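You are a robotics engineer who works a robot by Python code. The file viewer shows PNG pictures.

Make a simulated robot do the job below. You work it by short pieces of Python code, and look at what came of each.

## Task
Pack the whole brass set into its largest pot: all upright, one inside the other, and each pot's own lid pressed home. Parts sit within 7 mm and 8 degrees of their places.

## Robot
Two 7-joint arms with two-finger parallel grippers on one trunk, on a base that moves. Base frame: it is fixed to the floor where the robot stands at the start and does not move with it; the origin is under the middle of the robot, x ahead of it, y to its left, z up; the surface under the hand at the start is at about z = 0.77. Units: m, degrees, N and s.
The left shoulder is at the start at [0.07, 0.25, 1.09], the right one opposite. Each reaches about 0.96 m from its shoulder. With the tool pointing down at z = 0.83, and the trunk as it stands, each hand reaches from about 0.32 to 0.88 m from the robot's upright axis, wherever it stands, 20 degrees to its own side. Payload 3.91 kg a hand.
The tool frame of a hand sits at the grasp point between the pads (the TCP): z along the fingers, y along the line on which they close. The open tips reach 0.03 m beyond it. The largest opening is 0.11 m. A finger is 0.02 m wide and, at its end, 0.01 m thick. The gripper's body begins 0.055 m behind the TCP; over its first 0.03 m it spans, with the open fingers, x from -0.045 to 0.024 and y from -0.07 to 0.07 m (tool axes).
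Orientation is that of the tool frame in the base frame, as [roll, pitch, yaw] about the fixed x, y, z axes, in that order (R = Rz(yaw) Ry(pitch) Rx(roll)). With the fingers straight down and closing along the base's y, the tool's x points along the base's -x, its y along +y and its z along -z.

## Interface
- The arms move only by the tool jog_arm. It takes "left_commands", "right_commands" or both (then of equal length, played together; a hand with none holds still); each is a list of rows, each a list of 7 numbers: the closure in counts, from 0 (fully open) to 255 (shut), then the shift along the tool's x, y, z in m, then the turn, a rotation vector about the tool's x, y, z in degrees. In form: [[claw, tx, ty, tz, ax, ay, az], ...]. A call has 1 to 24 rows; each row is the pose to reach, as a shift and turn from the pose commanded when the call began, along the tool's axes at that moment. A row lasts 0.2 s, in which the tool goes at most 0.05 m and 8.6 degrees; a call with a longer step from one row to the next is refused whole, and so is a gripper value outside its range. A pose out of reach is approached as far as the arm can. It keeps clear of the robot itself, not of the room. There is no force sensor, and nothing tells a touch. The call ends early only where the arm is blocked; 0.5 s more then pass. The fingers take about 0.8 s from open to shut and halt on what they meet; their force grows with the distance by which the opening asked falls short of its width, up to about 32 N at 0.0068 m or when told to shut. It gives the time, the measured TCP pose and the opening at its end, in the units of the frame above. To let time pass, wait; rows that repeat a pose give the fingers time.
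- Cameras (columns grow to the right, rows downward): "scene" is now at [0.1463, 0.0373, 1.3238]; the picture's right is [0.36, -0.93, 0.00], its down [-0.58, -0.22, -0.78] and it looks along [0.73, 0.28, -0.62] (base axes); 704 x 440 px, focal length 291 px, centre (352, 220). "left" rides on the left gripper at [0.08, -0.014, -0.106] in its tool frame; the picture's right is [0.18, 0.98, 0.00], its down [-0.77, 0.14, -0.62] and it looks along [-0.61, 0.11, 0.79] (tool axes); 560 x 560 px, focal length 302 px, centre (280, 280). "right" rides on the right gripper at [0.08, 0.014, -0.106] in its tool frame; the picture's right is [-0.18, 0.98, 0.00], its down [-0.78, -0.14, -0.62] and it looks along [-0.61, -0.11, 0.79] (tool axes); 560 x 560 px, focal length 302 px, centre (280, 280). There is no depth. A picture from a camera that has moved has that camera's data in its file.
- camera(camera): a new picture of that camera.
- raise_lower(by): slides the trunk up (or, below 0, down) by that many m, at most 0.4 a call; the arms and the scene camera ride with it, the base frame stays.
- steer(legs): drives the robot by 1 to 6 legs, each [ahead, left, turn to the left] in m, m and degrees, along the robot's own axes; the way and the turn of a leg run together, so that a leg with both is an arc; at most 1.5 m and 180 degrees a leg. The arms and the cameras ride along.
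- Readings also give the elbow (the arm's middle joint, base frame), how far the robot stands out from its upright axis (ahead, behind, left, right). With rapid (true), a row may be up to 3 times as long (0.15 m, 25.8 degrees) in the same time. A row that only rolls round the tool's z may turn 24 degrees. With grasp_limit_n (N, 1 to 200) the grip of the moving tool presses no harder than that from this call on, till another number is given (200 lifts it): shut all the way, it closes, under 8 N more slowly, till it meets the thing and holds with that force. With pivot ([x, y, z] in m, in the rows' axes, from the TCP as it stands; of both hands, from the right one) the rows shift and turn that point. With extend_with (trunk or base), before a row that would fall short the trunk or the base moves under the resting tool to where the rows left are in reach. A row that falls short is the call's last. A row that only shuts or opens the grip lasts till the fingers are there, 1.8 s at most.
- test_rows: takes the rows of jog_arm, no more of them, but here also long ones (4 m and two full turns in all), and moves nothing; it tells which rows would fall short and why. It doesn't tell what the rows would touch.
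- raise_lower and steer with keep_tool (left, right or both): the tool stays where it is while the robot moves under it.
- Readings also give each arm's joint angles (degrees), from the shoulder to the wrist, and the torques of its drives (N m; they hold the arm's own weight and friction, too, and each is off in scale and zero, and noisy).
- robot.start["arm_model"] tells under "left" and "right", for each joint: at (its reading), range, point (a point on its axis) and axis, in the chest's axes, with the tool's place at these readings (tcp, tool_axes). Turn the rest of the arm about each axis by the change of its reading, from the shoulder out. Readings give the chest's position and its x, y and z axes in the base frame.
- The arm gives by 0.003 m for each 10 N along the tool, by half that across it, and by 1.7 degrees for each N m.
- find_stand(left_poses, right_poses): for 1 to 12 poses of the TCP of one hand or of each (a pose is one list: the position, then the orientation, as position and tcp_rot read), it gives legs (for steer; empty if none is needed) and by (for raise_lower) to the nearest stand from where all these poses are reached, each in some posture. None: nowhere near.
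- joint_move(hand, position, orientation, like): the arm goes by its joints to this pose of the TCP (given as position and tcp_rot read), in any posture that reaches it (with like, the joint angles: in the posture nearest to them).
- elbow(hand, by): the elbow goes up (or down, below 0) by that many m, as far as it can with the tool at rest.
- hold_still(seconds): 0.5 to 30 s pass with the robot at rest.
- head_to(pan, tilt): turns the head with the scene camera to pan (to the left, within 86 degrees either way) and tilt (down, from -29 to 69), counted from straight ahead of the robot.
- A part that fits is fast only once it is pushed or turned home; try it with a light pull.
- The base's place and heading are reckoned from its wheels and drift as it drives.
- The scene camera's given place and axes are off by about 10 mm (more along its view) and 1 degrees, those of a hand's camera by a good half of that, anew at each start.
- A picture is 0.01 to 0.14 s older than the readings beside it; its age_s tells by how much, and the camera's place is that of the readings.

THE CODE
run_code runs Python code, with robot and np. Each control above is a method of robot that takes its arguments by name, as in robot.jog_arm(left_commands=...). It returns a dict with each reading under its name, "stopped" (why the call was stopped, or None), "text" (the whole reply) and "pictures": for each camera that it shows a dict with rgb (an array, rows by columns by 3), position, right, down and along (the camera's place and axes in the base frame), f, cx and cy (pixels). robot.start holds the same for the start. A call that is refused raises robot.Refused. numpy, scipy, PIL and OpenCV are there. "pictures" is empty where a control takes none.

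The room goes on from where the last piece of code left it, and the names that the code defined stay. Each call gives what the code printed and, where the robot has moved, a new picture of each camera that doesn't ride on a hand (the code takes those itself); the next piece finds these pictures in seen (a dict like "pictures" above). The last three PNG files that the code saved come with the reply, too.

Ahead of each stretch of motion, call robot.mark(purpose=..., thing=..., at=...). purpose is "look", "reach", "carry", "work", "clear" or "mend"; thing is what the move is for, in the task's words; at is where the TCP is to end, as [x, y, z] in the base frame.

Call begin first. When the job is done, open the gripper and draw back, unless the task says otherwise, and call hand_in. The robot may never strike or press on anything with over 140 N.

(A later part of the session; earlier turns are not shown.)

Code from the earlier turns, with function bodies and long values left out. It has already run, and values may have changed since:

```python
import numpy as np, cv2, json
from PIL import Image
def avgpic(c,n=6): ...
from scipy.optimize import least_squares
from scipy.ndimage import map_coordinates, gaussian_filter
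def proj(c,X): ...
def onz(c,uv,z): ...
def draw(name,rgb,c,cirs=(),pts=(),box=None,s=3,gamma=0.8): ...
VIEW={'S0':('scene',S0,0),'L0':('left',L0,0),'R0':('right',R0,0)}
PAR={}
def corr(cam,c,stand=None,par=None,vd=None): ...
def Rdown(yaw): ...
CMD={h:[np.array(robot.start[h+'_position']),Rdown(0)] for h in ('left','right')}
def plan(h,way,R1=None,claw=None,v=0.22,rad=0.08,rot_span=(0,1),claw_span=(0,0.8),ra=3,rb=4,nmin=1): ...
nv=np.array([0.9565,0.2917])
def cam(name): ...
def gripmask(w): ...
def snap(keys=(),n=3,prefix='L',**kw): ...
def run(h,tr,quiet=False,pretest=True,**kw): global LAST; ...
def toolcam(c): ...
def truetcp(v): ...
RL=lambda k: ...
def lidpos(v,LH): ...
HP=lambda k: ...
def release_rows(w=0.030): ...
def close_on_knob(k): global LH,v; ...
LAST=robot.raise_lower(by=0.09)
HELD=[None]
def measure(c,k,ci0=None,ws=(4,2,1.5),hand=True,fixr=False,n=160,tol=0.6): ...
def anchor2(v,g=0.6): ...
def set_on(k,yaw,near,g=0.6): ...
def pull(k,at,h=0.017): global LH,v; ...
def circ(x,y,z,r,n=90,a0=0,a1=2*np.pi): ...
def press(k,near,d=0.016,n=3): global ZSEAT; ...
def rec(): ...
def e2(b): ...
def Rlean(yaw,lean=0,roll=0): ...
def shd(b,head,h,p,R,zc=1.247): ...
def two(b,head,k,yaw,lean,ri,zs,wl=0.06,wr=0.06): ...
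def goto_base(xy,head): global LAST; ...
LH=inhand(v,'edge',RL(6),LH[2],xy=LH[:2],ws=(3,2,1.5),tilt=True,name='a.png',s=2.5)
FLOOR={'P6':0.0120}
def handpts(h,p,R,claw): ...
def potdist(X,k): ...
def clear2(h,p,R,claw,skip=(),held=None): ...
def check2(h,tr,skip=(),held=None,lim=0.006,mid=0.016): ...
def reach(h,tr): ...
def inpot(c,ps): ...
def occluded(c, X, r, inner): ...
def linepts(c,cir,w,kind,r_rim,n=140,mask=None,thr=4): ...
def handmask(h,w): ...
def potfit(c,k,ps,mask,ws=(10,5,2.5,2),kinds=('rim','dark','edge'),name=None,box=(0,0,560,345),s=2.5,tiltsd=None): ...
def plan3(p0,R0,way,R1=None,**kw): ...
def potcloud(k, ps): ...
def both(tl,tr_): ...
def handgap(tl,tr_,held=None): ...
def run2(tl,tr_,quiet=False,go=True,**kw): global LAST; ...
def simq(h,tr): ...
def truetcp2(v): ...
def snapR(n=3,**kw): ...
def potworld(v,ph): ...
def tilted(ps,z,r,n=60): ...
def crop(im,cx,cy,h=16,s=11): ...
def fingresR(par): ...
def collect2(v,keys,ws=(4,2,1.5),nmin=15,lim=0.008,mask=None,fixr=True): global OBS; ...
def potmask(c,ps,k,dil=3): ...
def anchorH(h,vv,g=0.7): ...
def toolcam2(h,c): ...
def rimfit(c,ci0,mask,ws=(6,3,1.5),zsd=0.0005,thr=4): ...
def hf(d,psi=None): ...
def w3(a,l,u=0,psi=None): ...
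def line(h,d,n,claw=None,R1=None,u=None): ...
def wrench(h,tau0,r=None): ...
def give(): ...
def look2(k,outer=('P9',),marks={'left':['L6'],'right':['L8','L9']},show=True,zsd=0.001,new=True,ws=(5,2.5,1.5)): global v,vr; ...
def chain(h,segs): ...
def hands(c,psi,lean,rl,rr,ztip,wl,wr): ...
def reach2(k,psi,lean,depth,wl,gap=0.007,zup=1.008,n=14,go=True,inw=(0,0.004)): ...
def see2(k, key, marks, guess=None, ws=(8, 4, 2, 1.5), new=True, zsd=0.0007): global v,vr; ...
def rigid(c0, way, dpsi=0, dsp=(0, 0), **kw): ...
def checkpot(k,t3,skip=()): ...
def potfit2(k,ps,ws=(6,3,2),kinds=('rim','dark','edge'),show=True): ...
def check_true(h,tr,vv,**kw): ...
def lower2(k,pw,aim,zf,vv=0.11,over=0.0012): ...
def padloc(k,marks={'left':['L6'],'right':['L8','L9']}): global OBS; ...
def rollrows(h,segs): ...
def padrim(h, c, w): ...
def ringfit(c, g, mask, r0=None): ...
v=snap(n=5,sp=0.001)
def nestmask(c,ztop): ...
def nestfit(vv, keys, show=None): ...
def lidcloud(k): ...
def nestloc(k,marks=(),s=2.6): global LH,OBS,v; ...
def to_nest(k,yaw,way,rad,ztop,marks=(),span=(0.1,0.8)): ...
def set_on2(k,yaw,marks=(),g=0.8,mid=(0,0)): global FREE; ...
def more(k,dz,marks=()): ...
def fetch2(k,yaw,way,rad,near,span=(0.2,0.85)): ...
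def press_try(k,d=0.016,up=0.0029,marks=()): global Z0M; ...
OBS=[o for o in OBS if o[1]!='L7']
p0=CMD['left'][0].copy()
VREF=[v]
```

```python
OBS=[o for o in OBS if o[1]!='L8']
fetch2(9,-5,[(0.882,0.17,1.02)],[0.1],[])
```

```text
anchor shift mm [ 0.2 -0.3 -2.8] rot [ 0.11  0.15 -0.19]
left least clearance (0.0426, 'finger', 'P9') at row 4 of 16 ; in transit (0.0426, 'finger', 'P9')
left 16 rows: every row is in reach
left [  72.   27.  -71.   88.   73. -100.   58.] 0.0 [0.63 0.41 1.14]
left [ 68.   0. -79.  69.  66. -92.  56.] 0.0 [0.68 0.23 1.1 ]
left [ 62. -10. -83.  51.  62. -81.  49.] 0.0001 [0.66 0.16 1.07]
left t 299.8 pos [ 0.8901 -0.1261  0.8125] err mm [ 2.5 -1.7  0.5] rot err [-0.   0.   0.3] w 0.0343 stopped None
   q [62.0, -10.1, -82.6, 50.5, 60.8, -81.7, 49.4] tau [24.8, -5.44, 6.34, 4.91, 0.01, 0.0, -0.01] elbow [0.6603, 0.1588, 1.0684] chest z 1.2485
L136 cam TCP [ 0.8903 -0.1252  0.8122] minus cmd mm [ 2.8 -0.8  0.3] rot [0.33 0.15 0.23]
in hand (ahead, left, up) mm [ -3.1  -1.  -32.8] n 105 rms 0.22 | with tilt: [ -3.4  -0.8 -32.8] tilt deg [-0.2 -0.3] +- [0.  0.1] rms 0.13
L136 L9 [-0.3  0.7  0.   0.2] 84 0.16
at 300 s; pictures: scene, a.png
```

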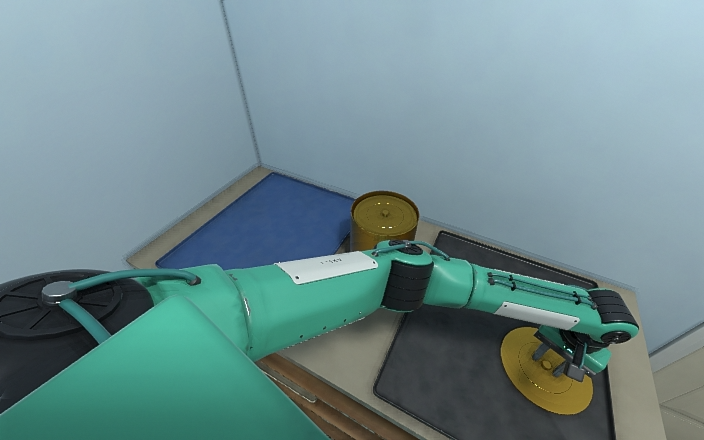

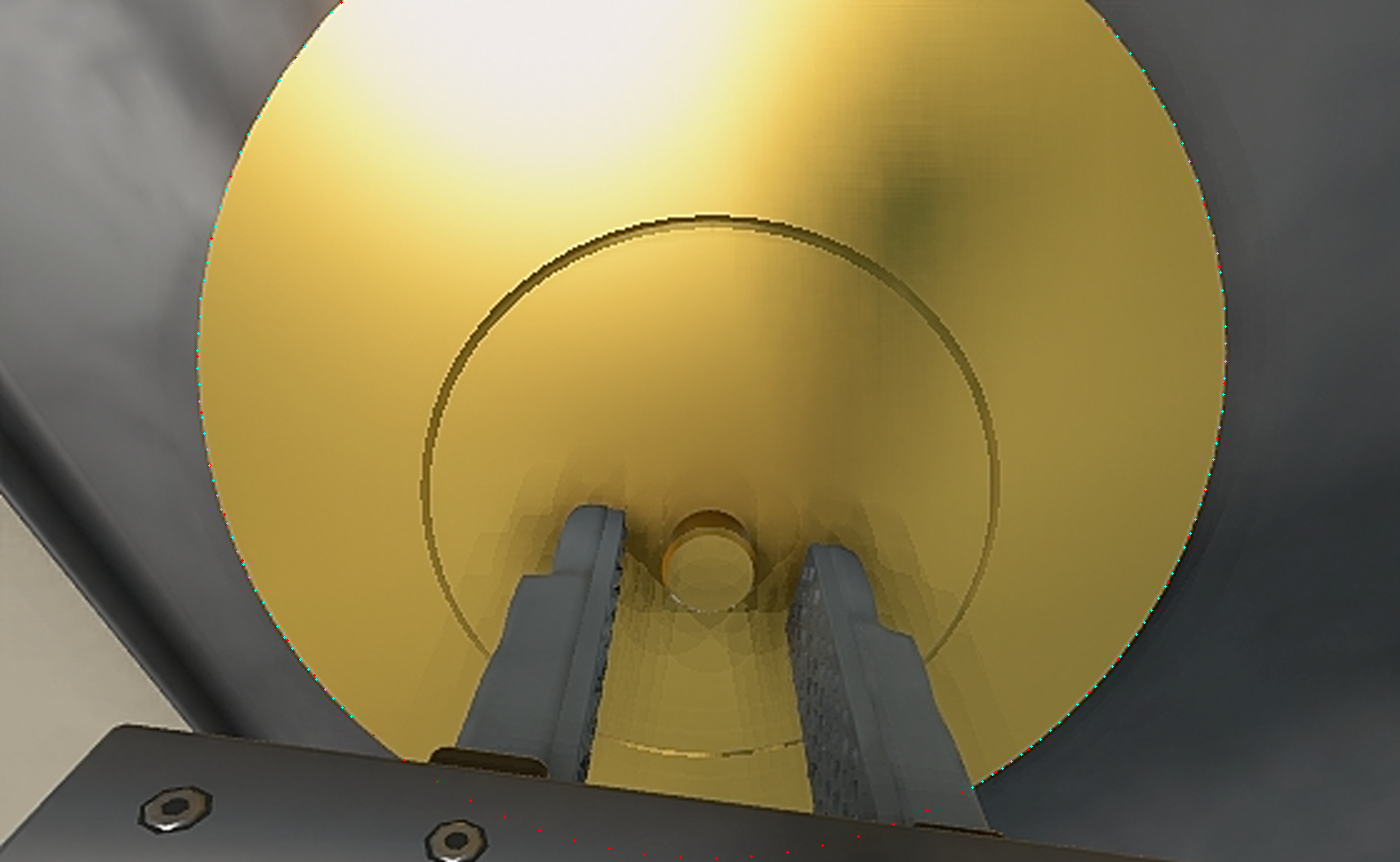

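```python
close_on_knob(9); HELD[0]=9; p0=CMD['left'][0].copy()
to_nest(9,15,[p0+[0,0.01,0.08],(0.882,0.13,1.035)],[0.06,0.09],PAR['P9'][2]+0.018)
# locate the hand by the trays' edges and texture, against the pictures taken with lid 8 (where the big rim was in view)
def bgfit(vv,refs):
    c0=corr(*VIEW[vv]); out=[]
    def lidm(c,R_,LH_):
        m=np.zeros((560,560),np.uint8); cv2.fillPoly(m,[proj(toolcam(c),circ(*LH_[:3],R_,200)).round().astype(np.int32)],1); return m
    g=lambda im: cv2.GaussianBlur(im.astype(np.float32),(0,0),0.9)-cv2.GaussianBlur(im.astype(np.float32),(0,0),5)
    I=g(c0['rgb']); m0=cv2.dilate(lidm(VIEW[vv][1],RL(9),LH)|gripmask(0).astype(np.uint8),np.ones((21,21),np.uint8))
    for rf in refs:
        cr=cam(rf); J=g(cr['rgb']); mr=np.zeros((560,560),np.uint8); X=circ(*PAR['P9'][:3],0.0935,200); cv2.fillPoly(mr,[proj(cr,X).round().astype(np.int32)],1)
        mr=cv2.dilate(mr|lidm(VIEW[rf][1],RL(8),np.array([-0.001,0,-0.033]))|gripmask(0).astype(np.uint8),np.ones((21,21),np.uint8))
        yy,xx=np.mgrid[6:554,6:554]; sel=(mr[yy,xx]==0)&(np.abs(J[yy,xx]).max(2)>2.5); uv=np.c_[xx[sel],yy[sel]].astype(float); X=onz(cr,uv,0.775)
        u0=proj(c0,X); ok=(X[:,:2]@nv<1.175)&(u0.min(1)>8)&(u0.max(1)<551); X,uv,u0=X[ok],uv[ok],u0[ok]; ok=m0[u0[:,1].astype(int),u0[:,0].astype(int)]==0; X,uv=X[ok],uv[ok]
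        ref=J[uv[:,1].astype(int),uv[:,0].astype(int)]
        def f(p):
            u=proj(corr(*VIEW[vv],vd=p[:6]),X); s=np.stack([map_coordinates(I[...,k],[u[:,1],u[:,0]],order=1) for k in range(3)],1)
            return np.r_[((s*p[6]-ref)/3).ravel()*0.15,p[:3]/0.001,p[3:6]/np.radians(0.1)]
        so=least_squares(f,np.r_[np.zeros(6),1],x_scale=[.001]*3+[.002]*3+[.1],diff_step=None,loss='soft_l1',jac='3-point')
        PAR['v_'+vv]=so.x[:6]; d=lidpos(vv,LH)-PAR['P9'][:3]; print(rf,len(X),'px; corr',np.round(so.x[:3]*1000,1),np.degrees(so.x[3:6]).round(2),'cost',round(so.cost),'from',round(0.5*(f(np.r_[np.zeros(6),1])**2).sum()),'-> lid minus rim',np.round(d*1000,1)); out.append(so.x[:6])
    PAR['v_'+vv]=np.mean(out,0); return lidpos(vv,LH)-PAR['P9'][:3]
d=bgfit(v,VREF); print(np.round(d*1000,1))
```

```text
anchor shift mm [2.9 0.4 0.1] rot [0.3  0.16 0.37]
L137 cam TCP [ 0.8876 -0.1269  0.8127] minus cmd mm [-0.9 -2.2 -0.1] rot [ 0.41  0.29 -0.16]
in hand (ahead, left, up) mm [ -1.3  -0.3 -32.5] n 107 rms 0.26 | with tilt: [ -1.5  -0.  -32.4] tilt deg [-0.3 -0.4] +- [0.  0.1] rms 0.12
width 0.016
left least clearance (0.014, 'held', 'P9') at row 16 of 16 ; in transit (0.0349, 'held', 'P9')
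left 16 rows: every row is in reach
left t 305.3 pos [0.8809 0.355  0.9999] err mm [ 1.9 -2.7  0.7] rot err [-0.01  0.41 -0.  ] w 0.016 stopped None
   q [69.7, 45.9, -67.2, 85.0, 75.4, -96.7, 43.5] tau [24.69, 3.93, 9.7, 3.13, 0.02, 0.05, 0.0] elbow [0.5456, 0.5131, 1.1568] chest z 1.2491
L138 cam TCP [0.8814 0.3573 1.0004] minus cmd mm [ 2.4 -0.4  1.3] rot [ 0.13  0.67 -0.19]
in hand (ahead, left, up) mm [ -1.3  -0.3 -32.5] n 94 rms 0.23 | with tilt: [ -1.4  -0.  -32.4] tilt deg [-0.3 -0.2] +- [0.1 0.1] rms 0.16
lid top centre minus rim centre mm [ 0.4  1.5 19.3] give mm [0.8 1.4 1.3] hand tilt [ 0.12  0.67 -0.05]
L133 4673 px; corr [-0.5 -2.5 -0.1] [-0.04 -0.04 -0.03] cost 38 from 333 -> lid minus rim [ 0.1 -1.2 19.2]
L134 2490 px; corr [ 0.  -1.5 -1. ] [-0.12 -0.01  0.03] cost 29 from 288 -> lid minus rim [ 0.5 -0.2 18.2]
L135 2442 px; corr [ 0.  -1.6 -1.3] [-0.05  0.   -0.13] cost 28 from 333 -> lid minus rim [ 0.5 -0.4 18. ]
[ 0.4 -0.6 18.4]
at 305 s; pictures: scene, a.png
```

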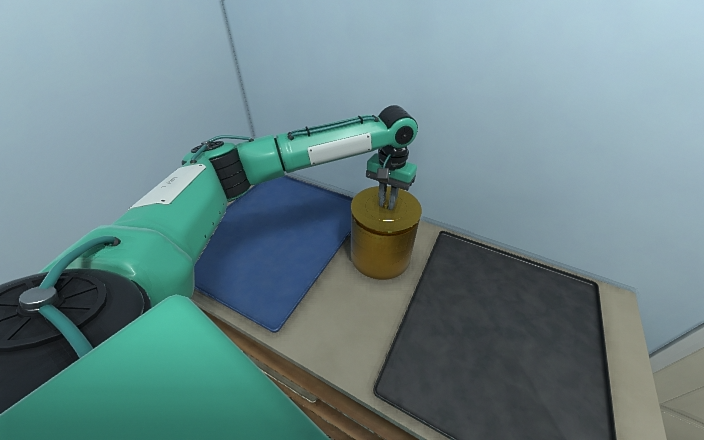

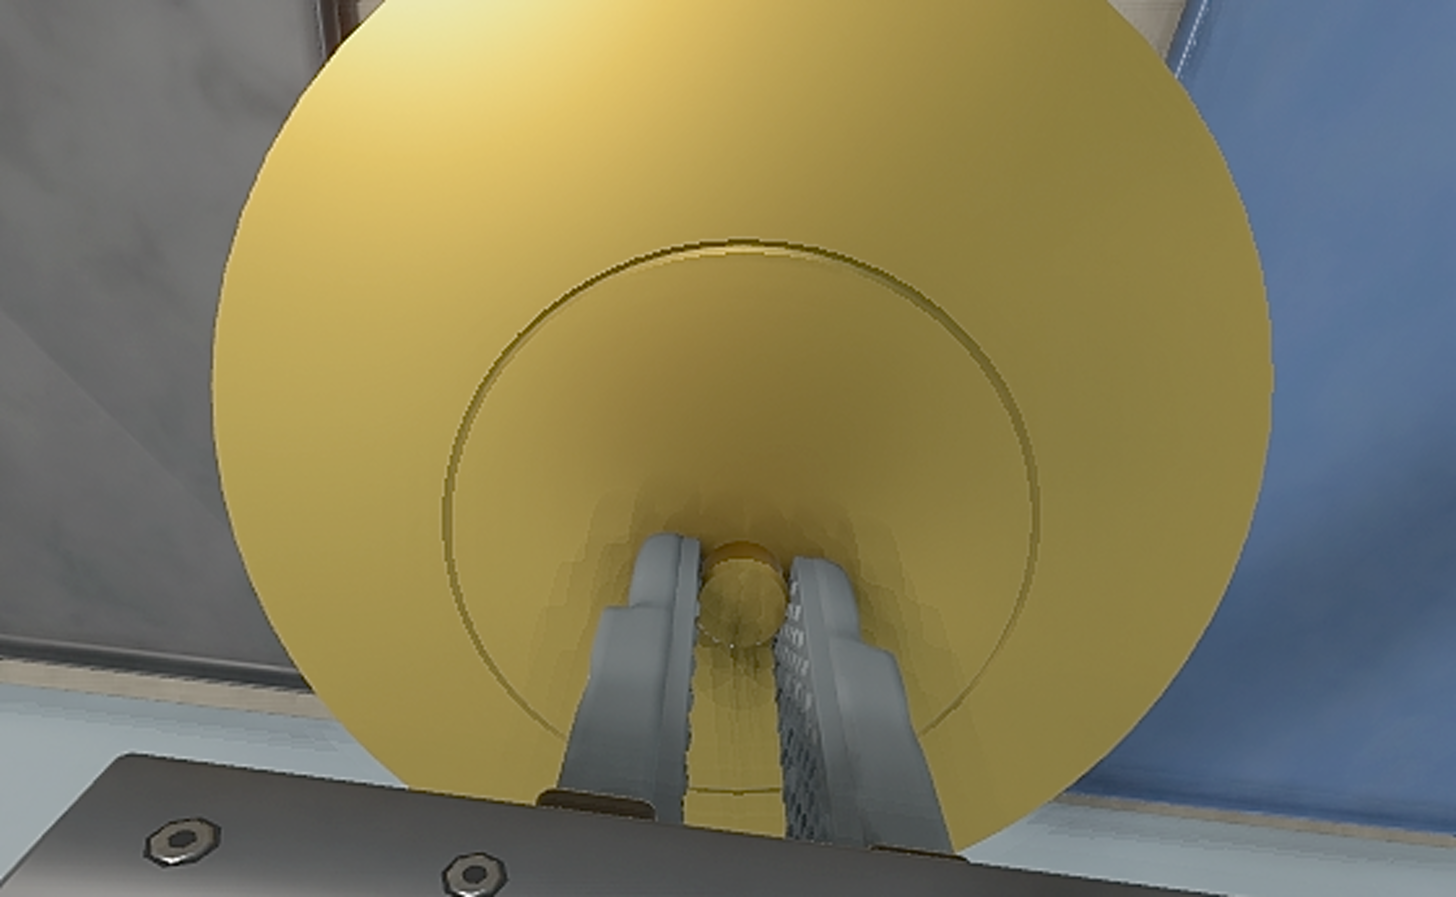

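```python
set_on2(9,15,g=0.5); d=bgfit(v,VREF); print('lid minus rim mm',np.round(d*1000,1),'give',np.round((truetcp(v)[0]-CMD['left'][0])*1000,1))
vs=snap(prefix='S',n=6); c=cam(vs); draw('c.png',c['rgb'],c,[],box=(335,170,435,285),s=8,gamma=0.65);
```

```text
anchor shift mm [ 0.7 -0.6  0.5] rot [ 0.06  0.65 -0.09]
left least clearance (0.0045, 'finger', 'P8') at row 2 of 2 ; in transit None
left t 306.3 pos [0.8799 0.3547 0.9843] err mm [ 0.9 -3.   2.3] rot err [ 0.1   0.03 -0.1 ] w 0.016 stopped None
   q [68.3, 46.0, -67.4, 84.8, 74.5, -95.1, 43.3] tau [20.06, 4.34, 6.7, 2.75, 0.2, -0.3, 0.07] elbow [0.5432, 0.5136, 1.1481] chest z 1.2498
L139 cam TCP [0.8804 0.3547 0.9844] minus cmd mm [ 1.4 -2.9  2.4] rot [ 0.25  0.35 -0.22]
in hand (ahead, left, up) mm [ -1.3  -0.1 -32.4] n 98 rms 0.20 | with tilt: [ -1.5   0.  -32.4] tilt deg [-0.2 -0.4] +- [0.1 0.1] rms 0.14
lid top centre minus rim centre mm [-0.4 -0.9  3.3] give mm [-0.1 -1.2  2.4] hand tilt [ 0.25  0.35 -0.07]
L133 4251 px; corr [ 0.7  1.8 -0.4] [-0.24 -0.   -0.14] cost 47 from 117 -> lid minus rim [0.4 0.2 2.9]
L134 2605 px; corr [-0.5  0.4  0.1] [-0.08 -0.05  0.13] cost 29 from 125 -> lid minus rim [-0.9 -0.6  3.5]
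L135 2481 px; corr [-0.5  0.   0.1] [ 0.02 -0.01  0.02] cost 25 from 34 -> lid minus rim [-0.8 -0.8  3.4]
lid minus rim mm [-0.4 -0.4  3.3] give [-0.2 -0.6  2.3]
at 306 s; pictures: scene, a.png, c.png
```

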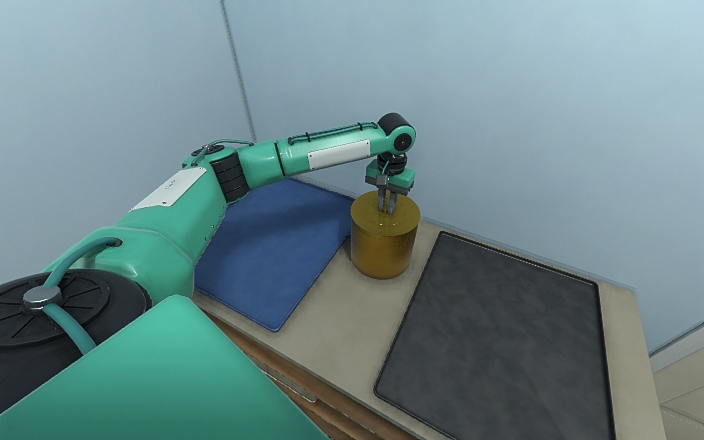

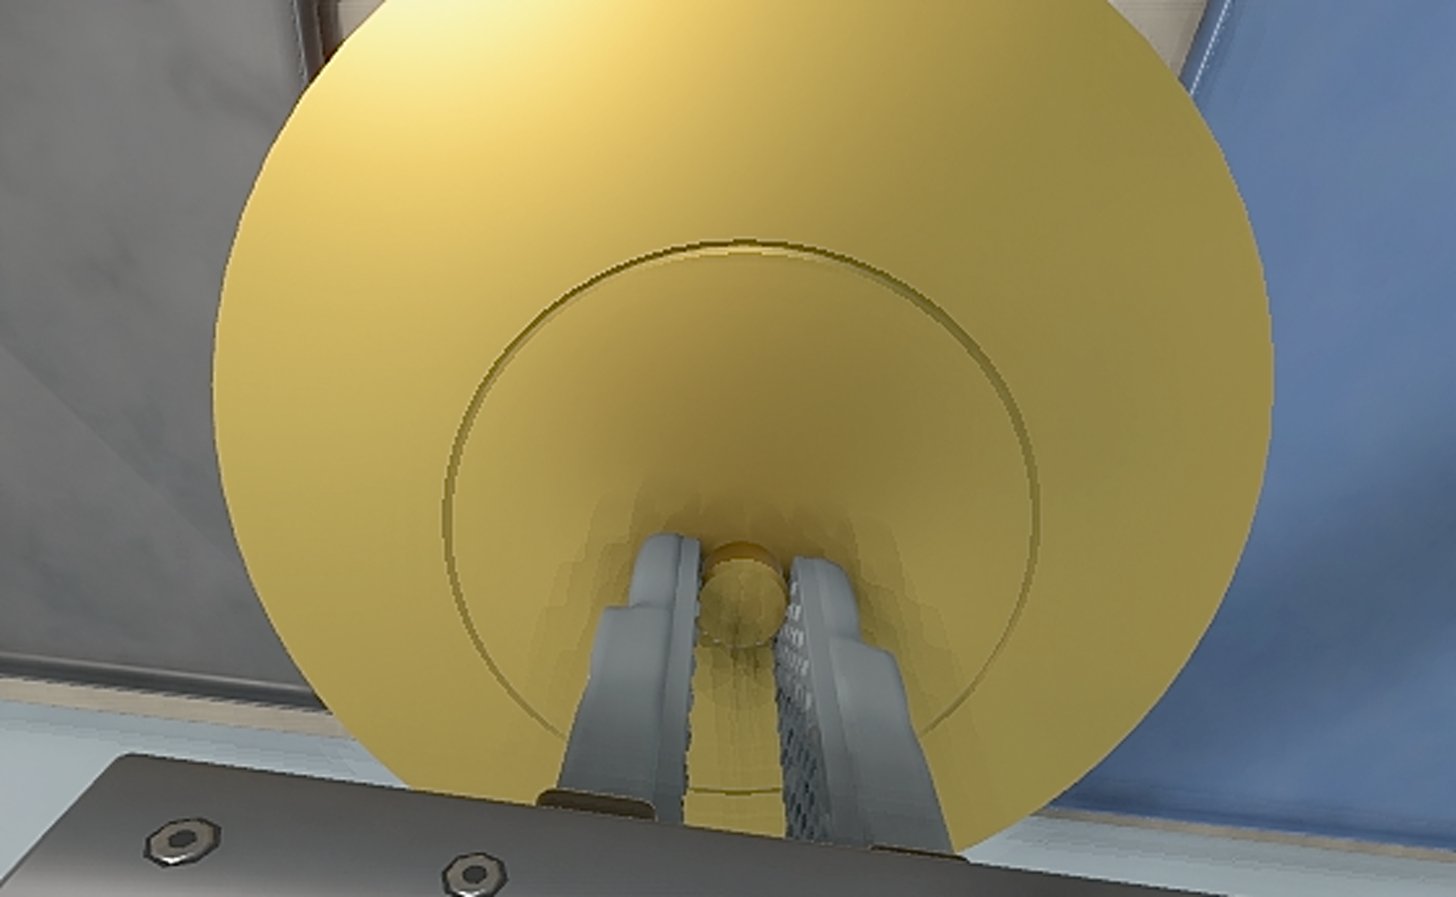

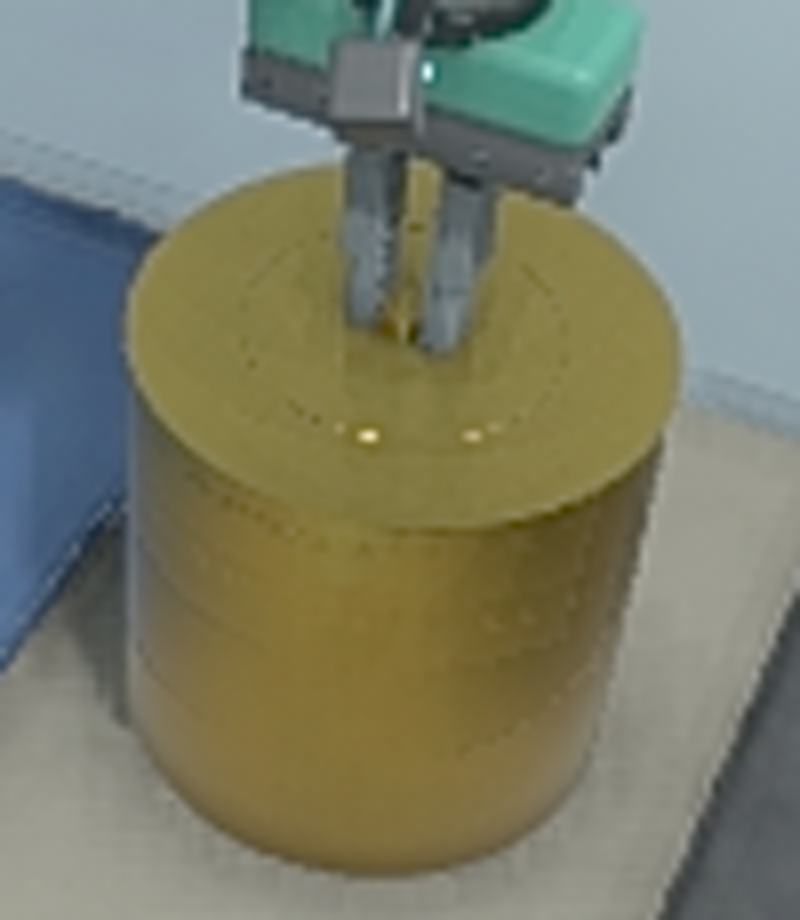

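```python
vseat=v; press_try(9,d=0.017,up=0.0025); d=bgfit(v,VREF+[vseat]); print('lid minus rim mm',np.round(d*1000,1),'give',np.round((truetcp(v)[0]-CMD['left'][0])*1000,1))
```

```text
press: force by torques [ -1.6  -3.9 -35.7] give 19.2
pull: asked up mm 2.5 reading rose mm -0.1 force by torques [-5.5  0.7  4.8] dtau [ 1.1  0.6  1.   1.3  0.5 -0.9 -0. ]
L141 cam TCP [0.8807 0.3562 0.9857] minus cmd mm [ 1.7 -1.5 -1.1] rot [ 0.21  0.14 -0.08]
in hand (ahead, left, up) mm [ -1.4  -0.1 -32.2] n 97 rms 0.17 | with tilt: [ -1.4   0.  -32.2] tilt deg [-0.1 -0.1] +- [0.1 0.1] rms 0.15
lid top centre minus rim centre mm [-0.1  0.6  4.9] give mm [ 0.1  0.3 -1.1] hand tilt [0.21 0.14 0.07]
L133 4595 px; corr [-0.5 -0.6 -1.4] [-0.06 -0.1  -0.15] cost 57 from 558 -> lid minus rim [-0.3 -0.3  3.5]
L134 2540 px; corr [-0.6 -1.5 -0.9] [ 0.05 -0.02  0.12] cost 17 from 213 -> lid minus rim [-0.7 -0.7  4. ]
L135 2459 px; corr [-0.5 -1.5 -0.7] [ 0.06  0.03 -0.07] cost 14 from 347 -> lid minus rim [-0.6 -0.9  4.1]
L139 4406 px; corr [-0.2  1.8 -1.5] [-0.43 -0.09 -0.42] cost 38 from 704 -> lid minus rim [0.1 0.9 3.3]
lid minus rim mm [-0.4 -0.3  3.7] give [-0.2 -0.5 -2.2]
at 308 s; pictures: scene, a.png
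```

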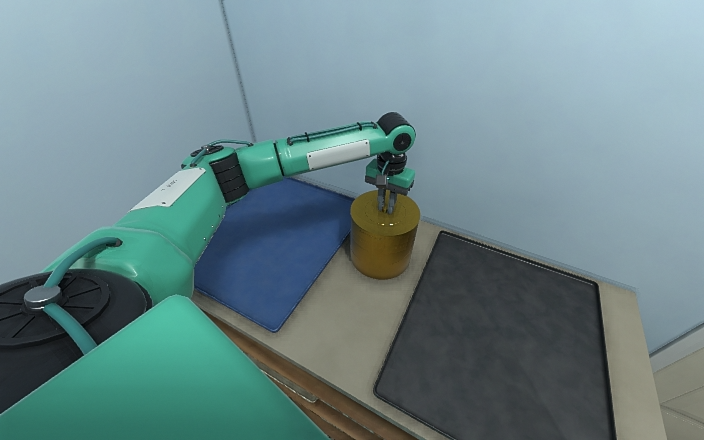

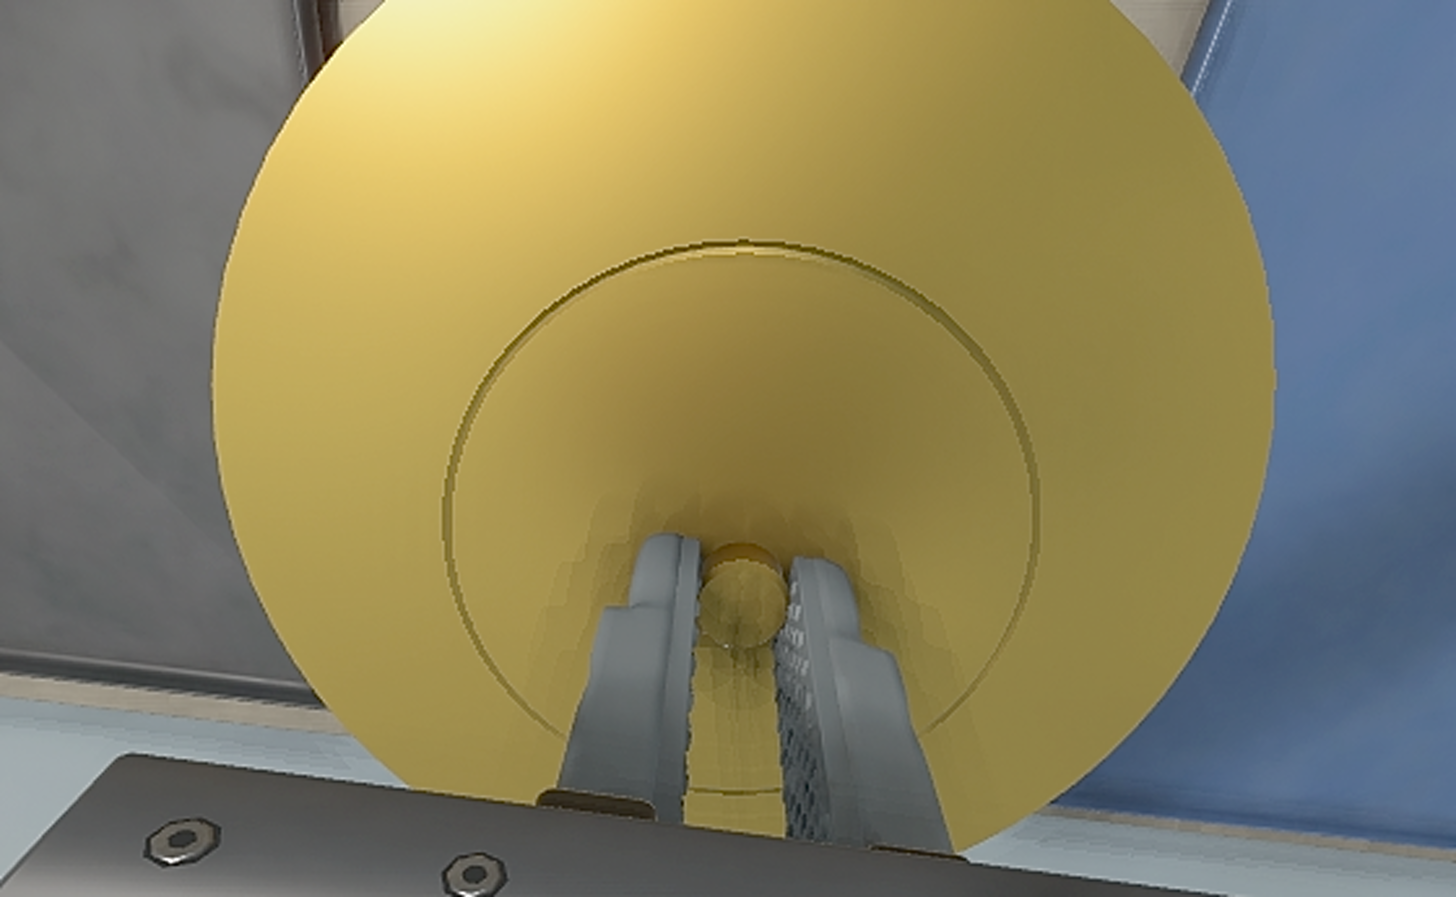

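```python
vprev=v; zprev=LAST['left_position'][2]; more(9,0.0012); d=bgfit(v,[vseat,vprev]); print('lid minus rim mm',np.round(d*1000,1),'give',np.round((truetcp(v)[0]-CMD['left'][0])*1000,1),'reading change',round((LAST['left_position'][2]-zprev)*1000,1))
```

```text
reading rose mm -0.1 force by torques [-8.2  2.1  8.1] dtau [ 2.4  1.7  1.7  1.7  0.6 -1.4  0. ]
L142 cam TCP [0.8807 0.3562 0.9857] minus cmd mm [ 1.7 -1.5 -2.3] rot [ 0.21  0.15 -0.07]
in hand (ahead, left, up) mm [ -1.4  -0.1 -32.2] n 97 rms 0.17 | with tilt: [ -1.4   0.  -32.2] tilt deg [-0.1 -0.1] +- [0.1 0.1] rms 0.15
lid top centre minus rim centre mm [-0.1  0.6  4.9] give mm [ 0.1  0.3 -2.3] hand tilt [0.21 0.15 0.07]
L139 4406 px; corr [-0.1  1.7 -1.5] [-0.42 -0.07 -0.4 ] cost 38 from 701 -> lid minus rim [0.2 0.8 3.3]
L141 4649 px; corr [-0.1 -0.6 -1.1] [-0.07 -0.   -0.1 ] cost 5 from 688 -> lid minus rim [-0.2 -0.3  3.8]
lid minus rim mm [0.  0.3 3.5] give [ 0.2  0.1 -3.7] reading change 0.0
at 308 s; pictures: scene, a.png
```

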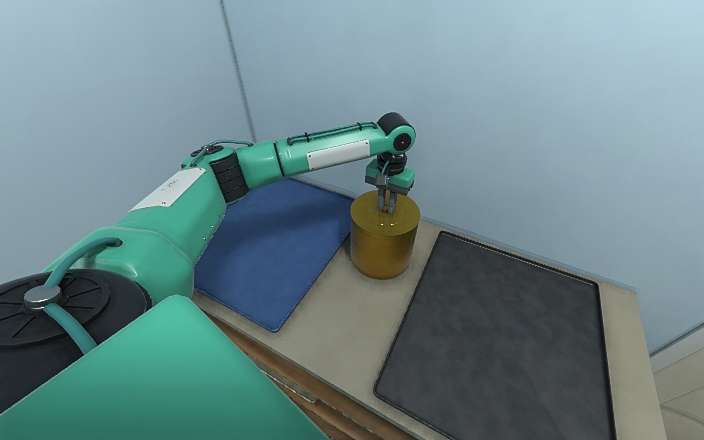

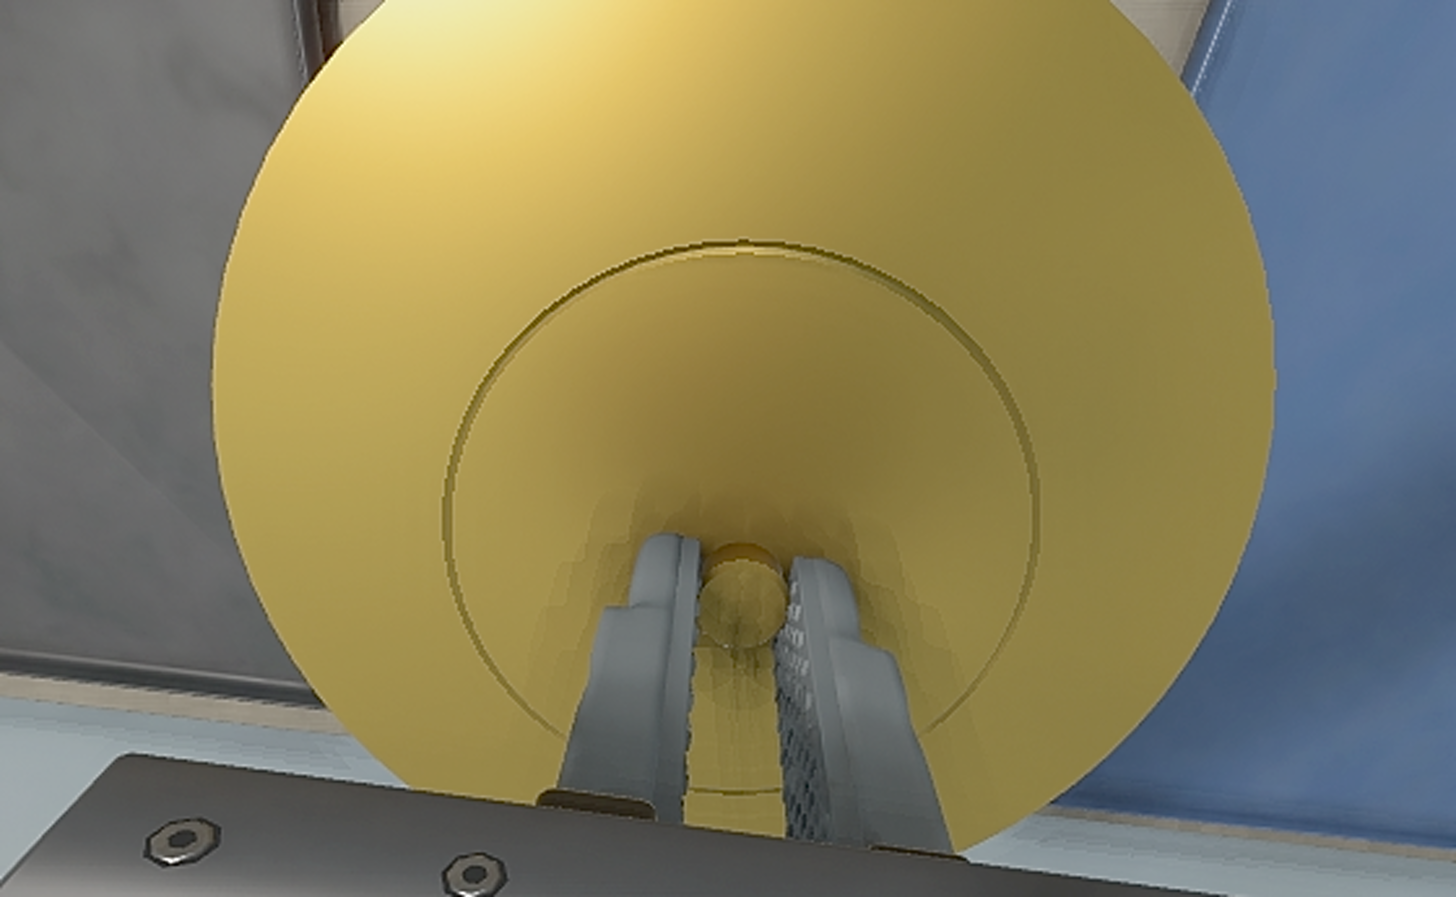

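```python
p0=CMD['left'][0].copy(); HELD[0]=None; FLOOR.clear(); FLOOR['P9']=-0.003
end=np.array([0.71,0.39,1.10])
robot.mark(purpose="clear",thing="the packed brass set",at=[float(x) for x in end])
run('left',release_rows(0.034),quiet=True)
tr=plan('left',[p0+[0,0,0.075],end],Rdown(15),claw=0,claw_span=(0.1,0.8),rad=0.06,v=0.24,ra=2,rb=4); reach('left',tr)
run('left',tr)
vs=snap(prefix='S',n=6); c=cam(vs); Lc=avgpic('left',3)
ci=np.r_[PAR['P9'][:2],PAR['P9'][2]+0.003,RL(9)]
draw('c.png',c['rgb'],c,[ci,(*PAR['P9'][:2],0.771,0.0922)],box=(330,170,440,290),s=8,gamma=0.65)
Image.fromarray(c['rgb']).resize((1408,880),Image.LANCZOS).save('a.png'); Image.fromarray(Lc['rgb']).resize((1120,1120),Image.LANCZOS).crop((0,0,1120,760)).save('b.png')
print(LAST['left_width'],LAST['right_width'])
```

```text
left 8 rows: every row is in reach
left t 311.1 pos [0.711  0.3876 1.1004] err mm [ 1.  -2.4  0.4] rot err [ 0.12  0.34 -0.  ] w 0.1099 stopped None
   q [70.4, 69.2, -60.1, 115.7, 88.7, -103.5, 52.7] tau [15.59, 5.21, 8.98, 0.9, 0.13, -0.08, 0.01] elbow [0.4101, 0.5914, 1.2081] chest z 1.2497
0.1099 0.11
at 311 s; pictures: scene, c.png, a.png, b.png
```

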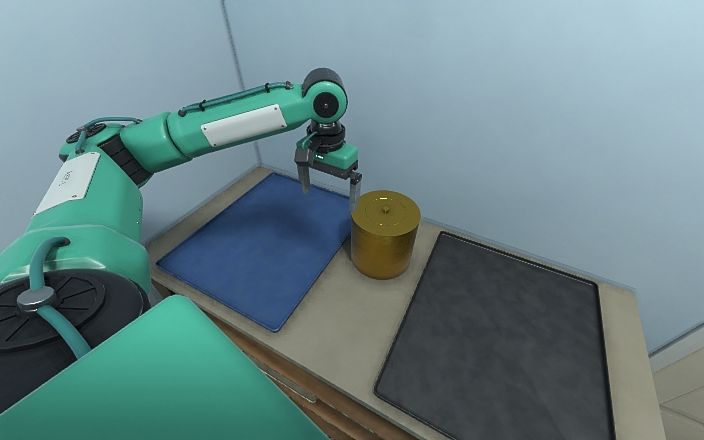

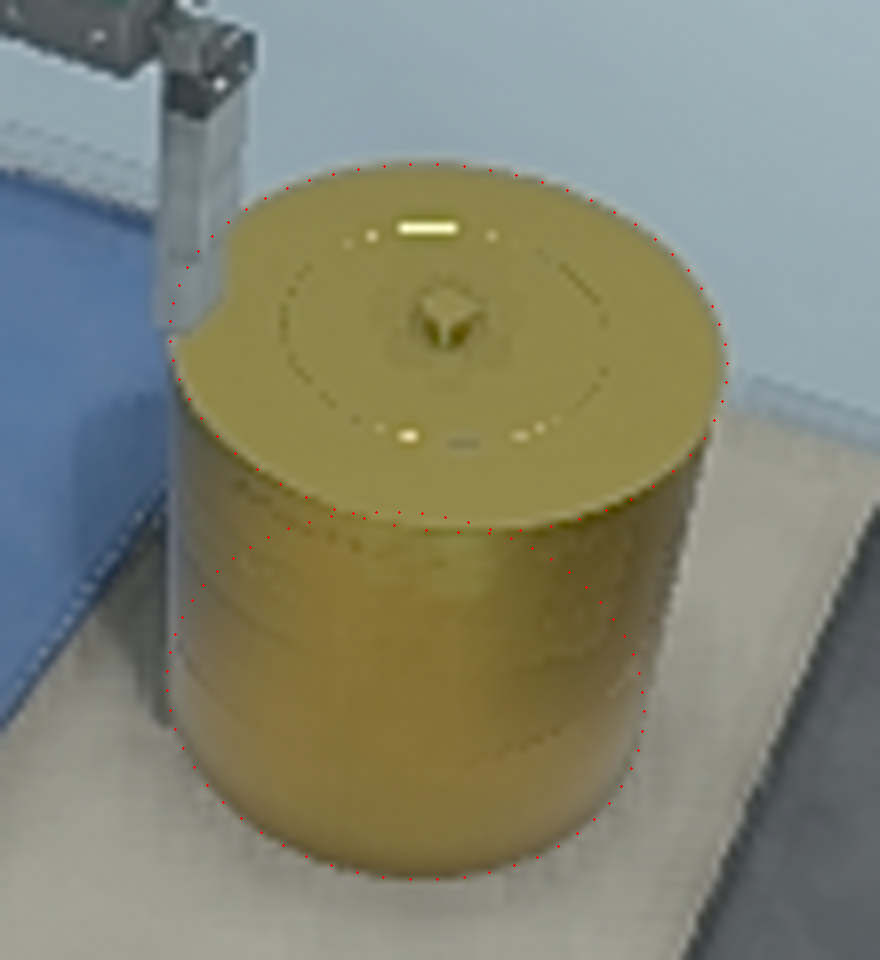

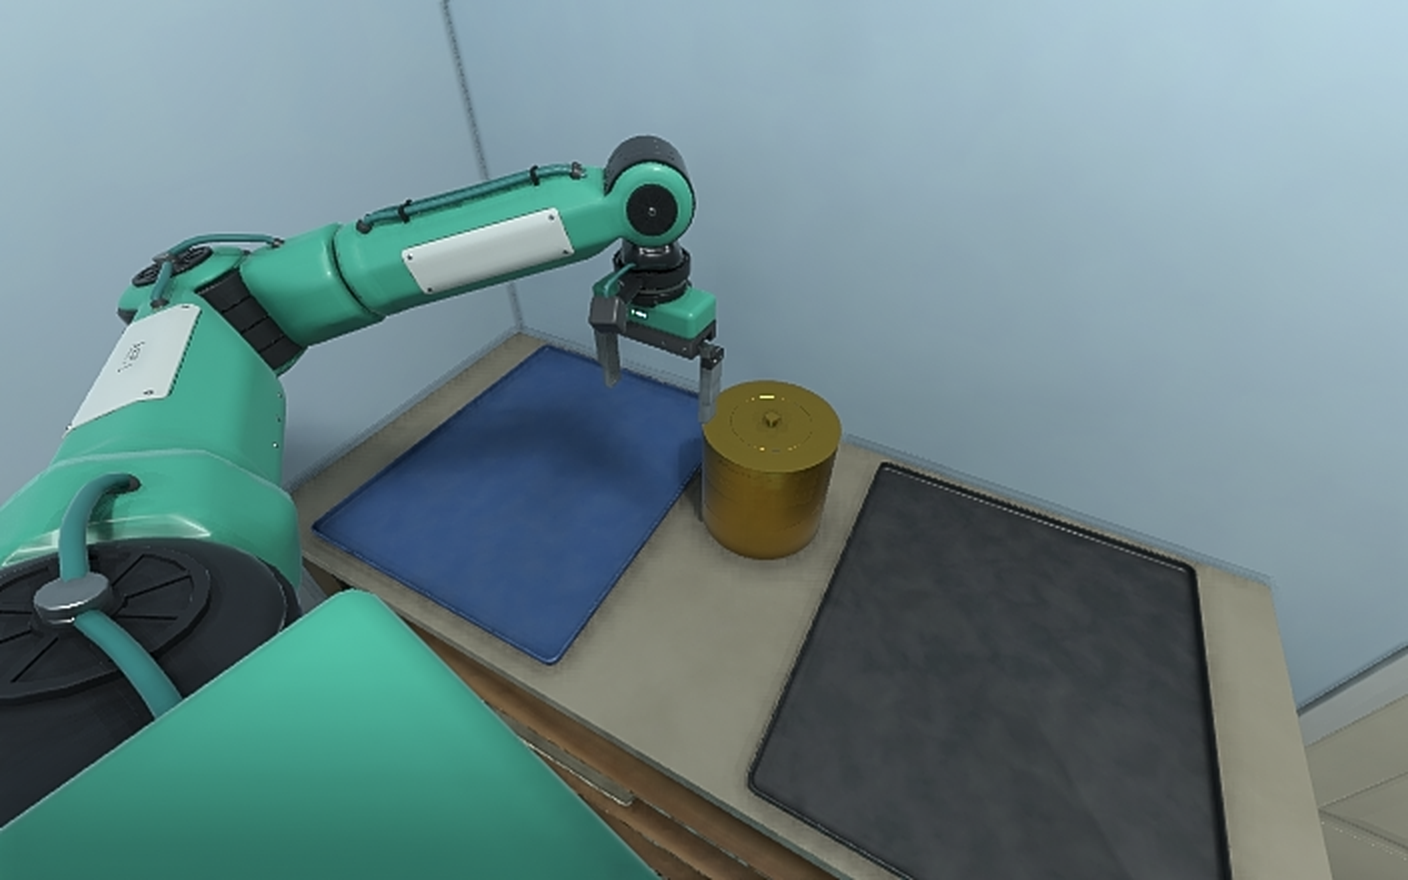

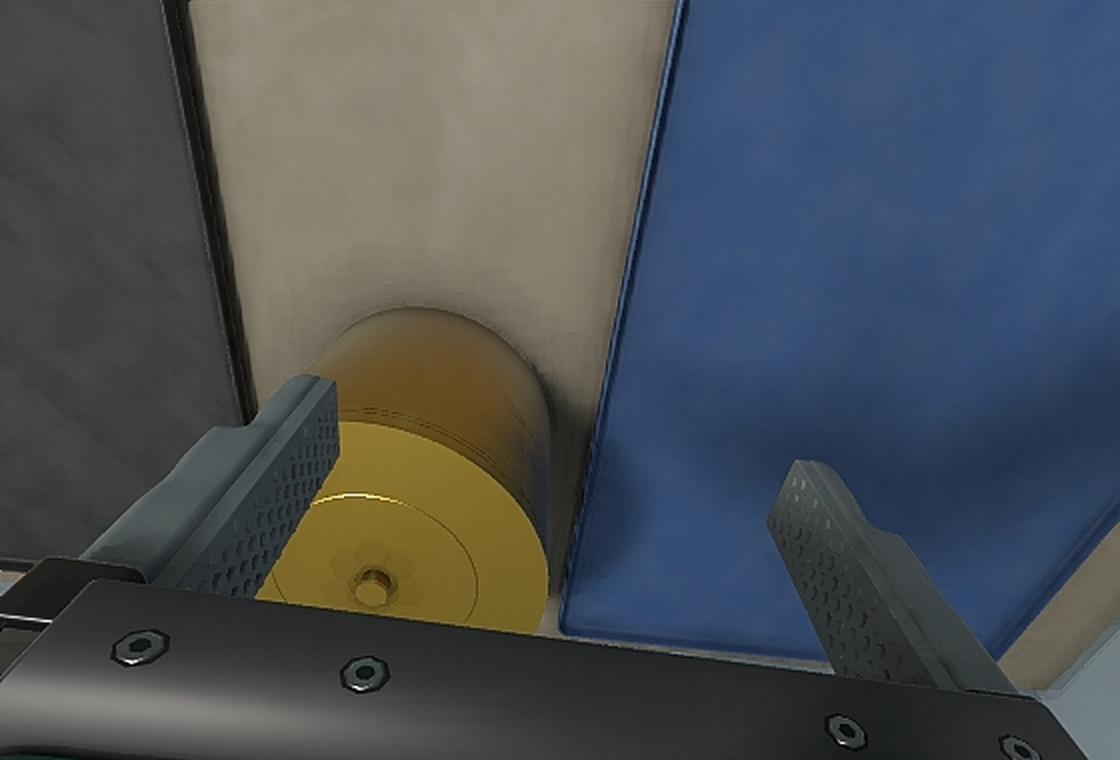

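Request:
hand_in()

```text
Handed in.
```

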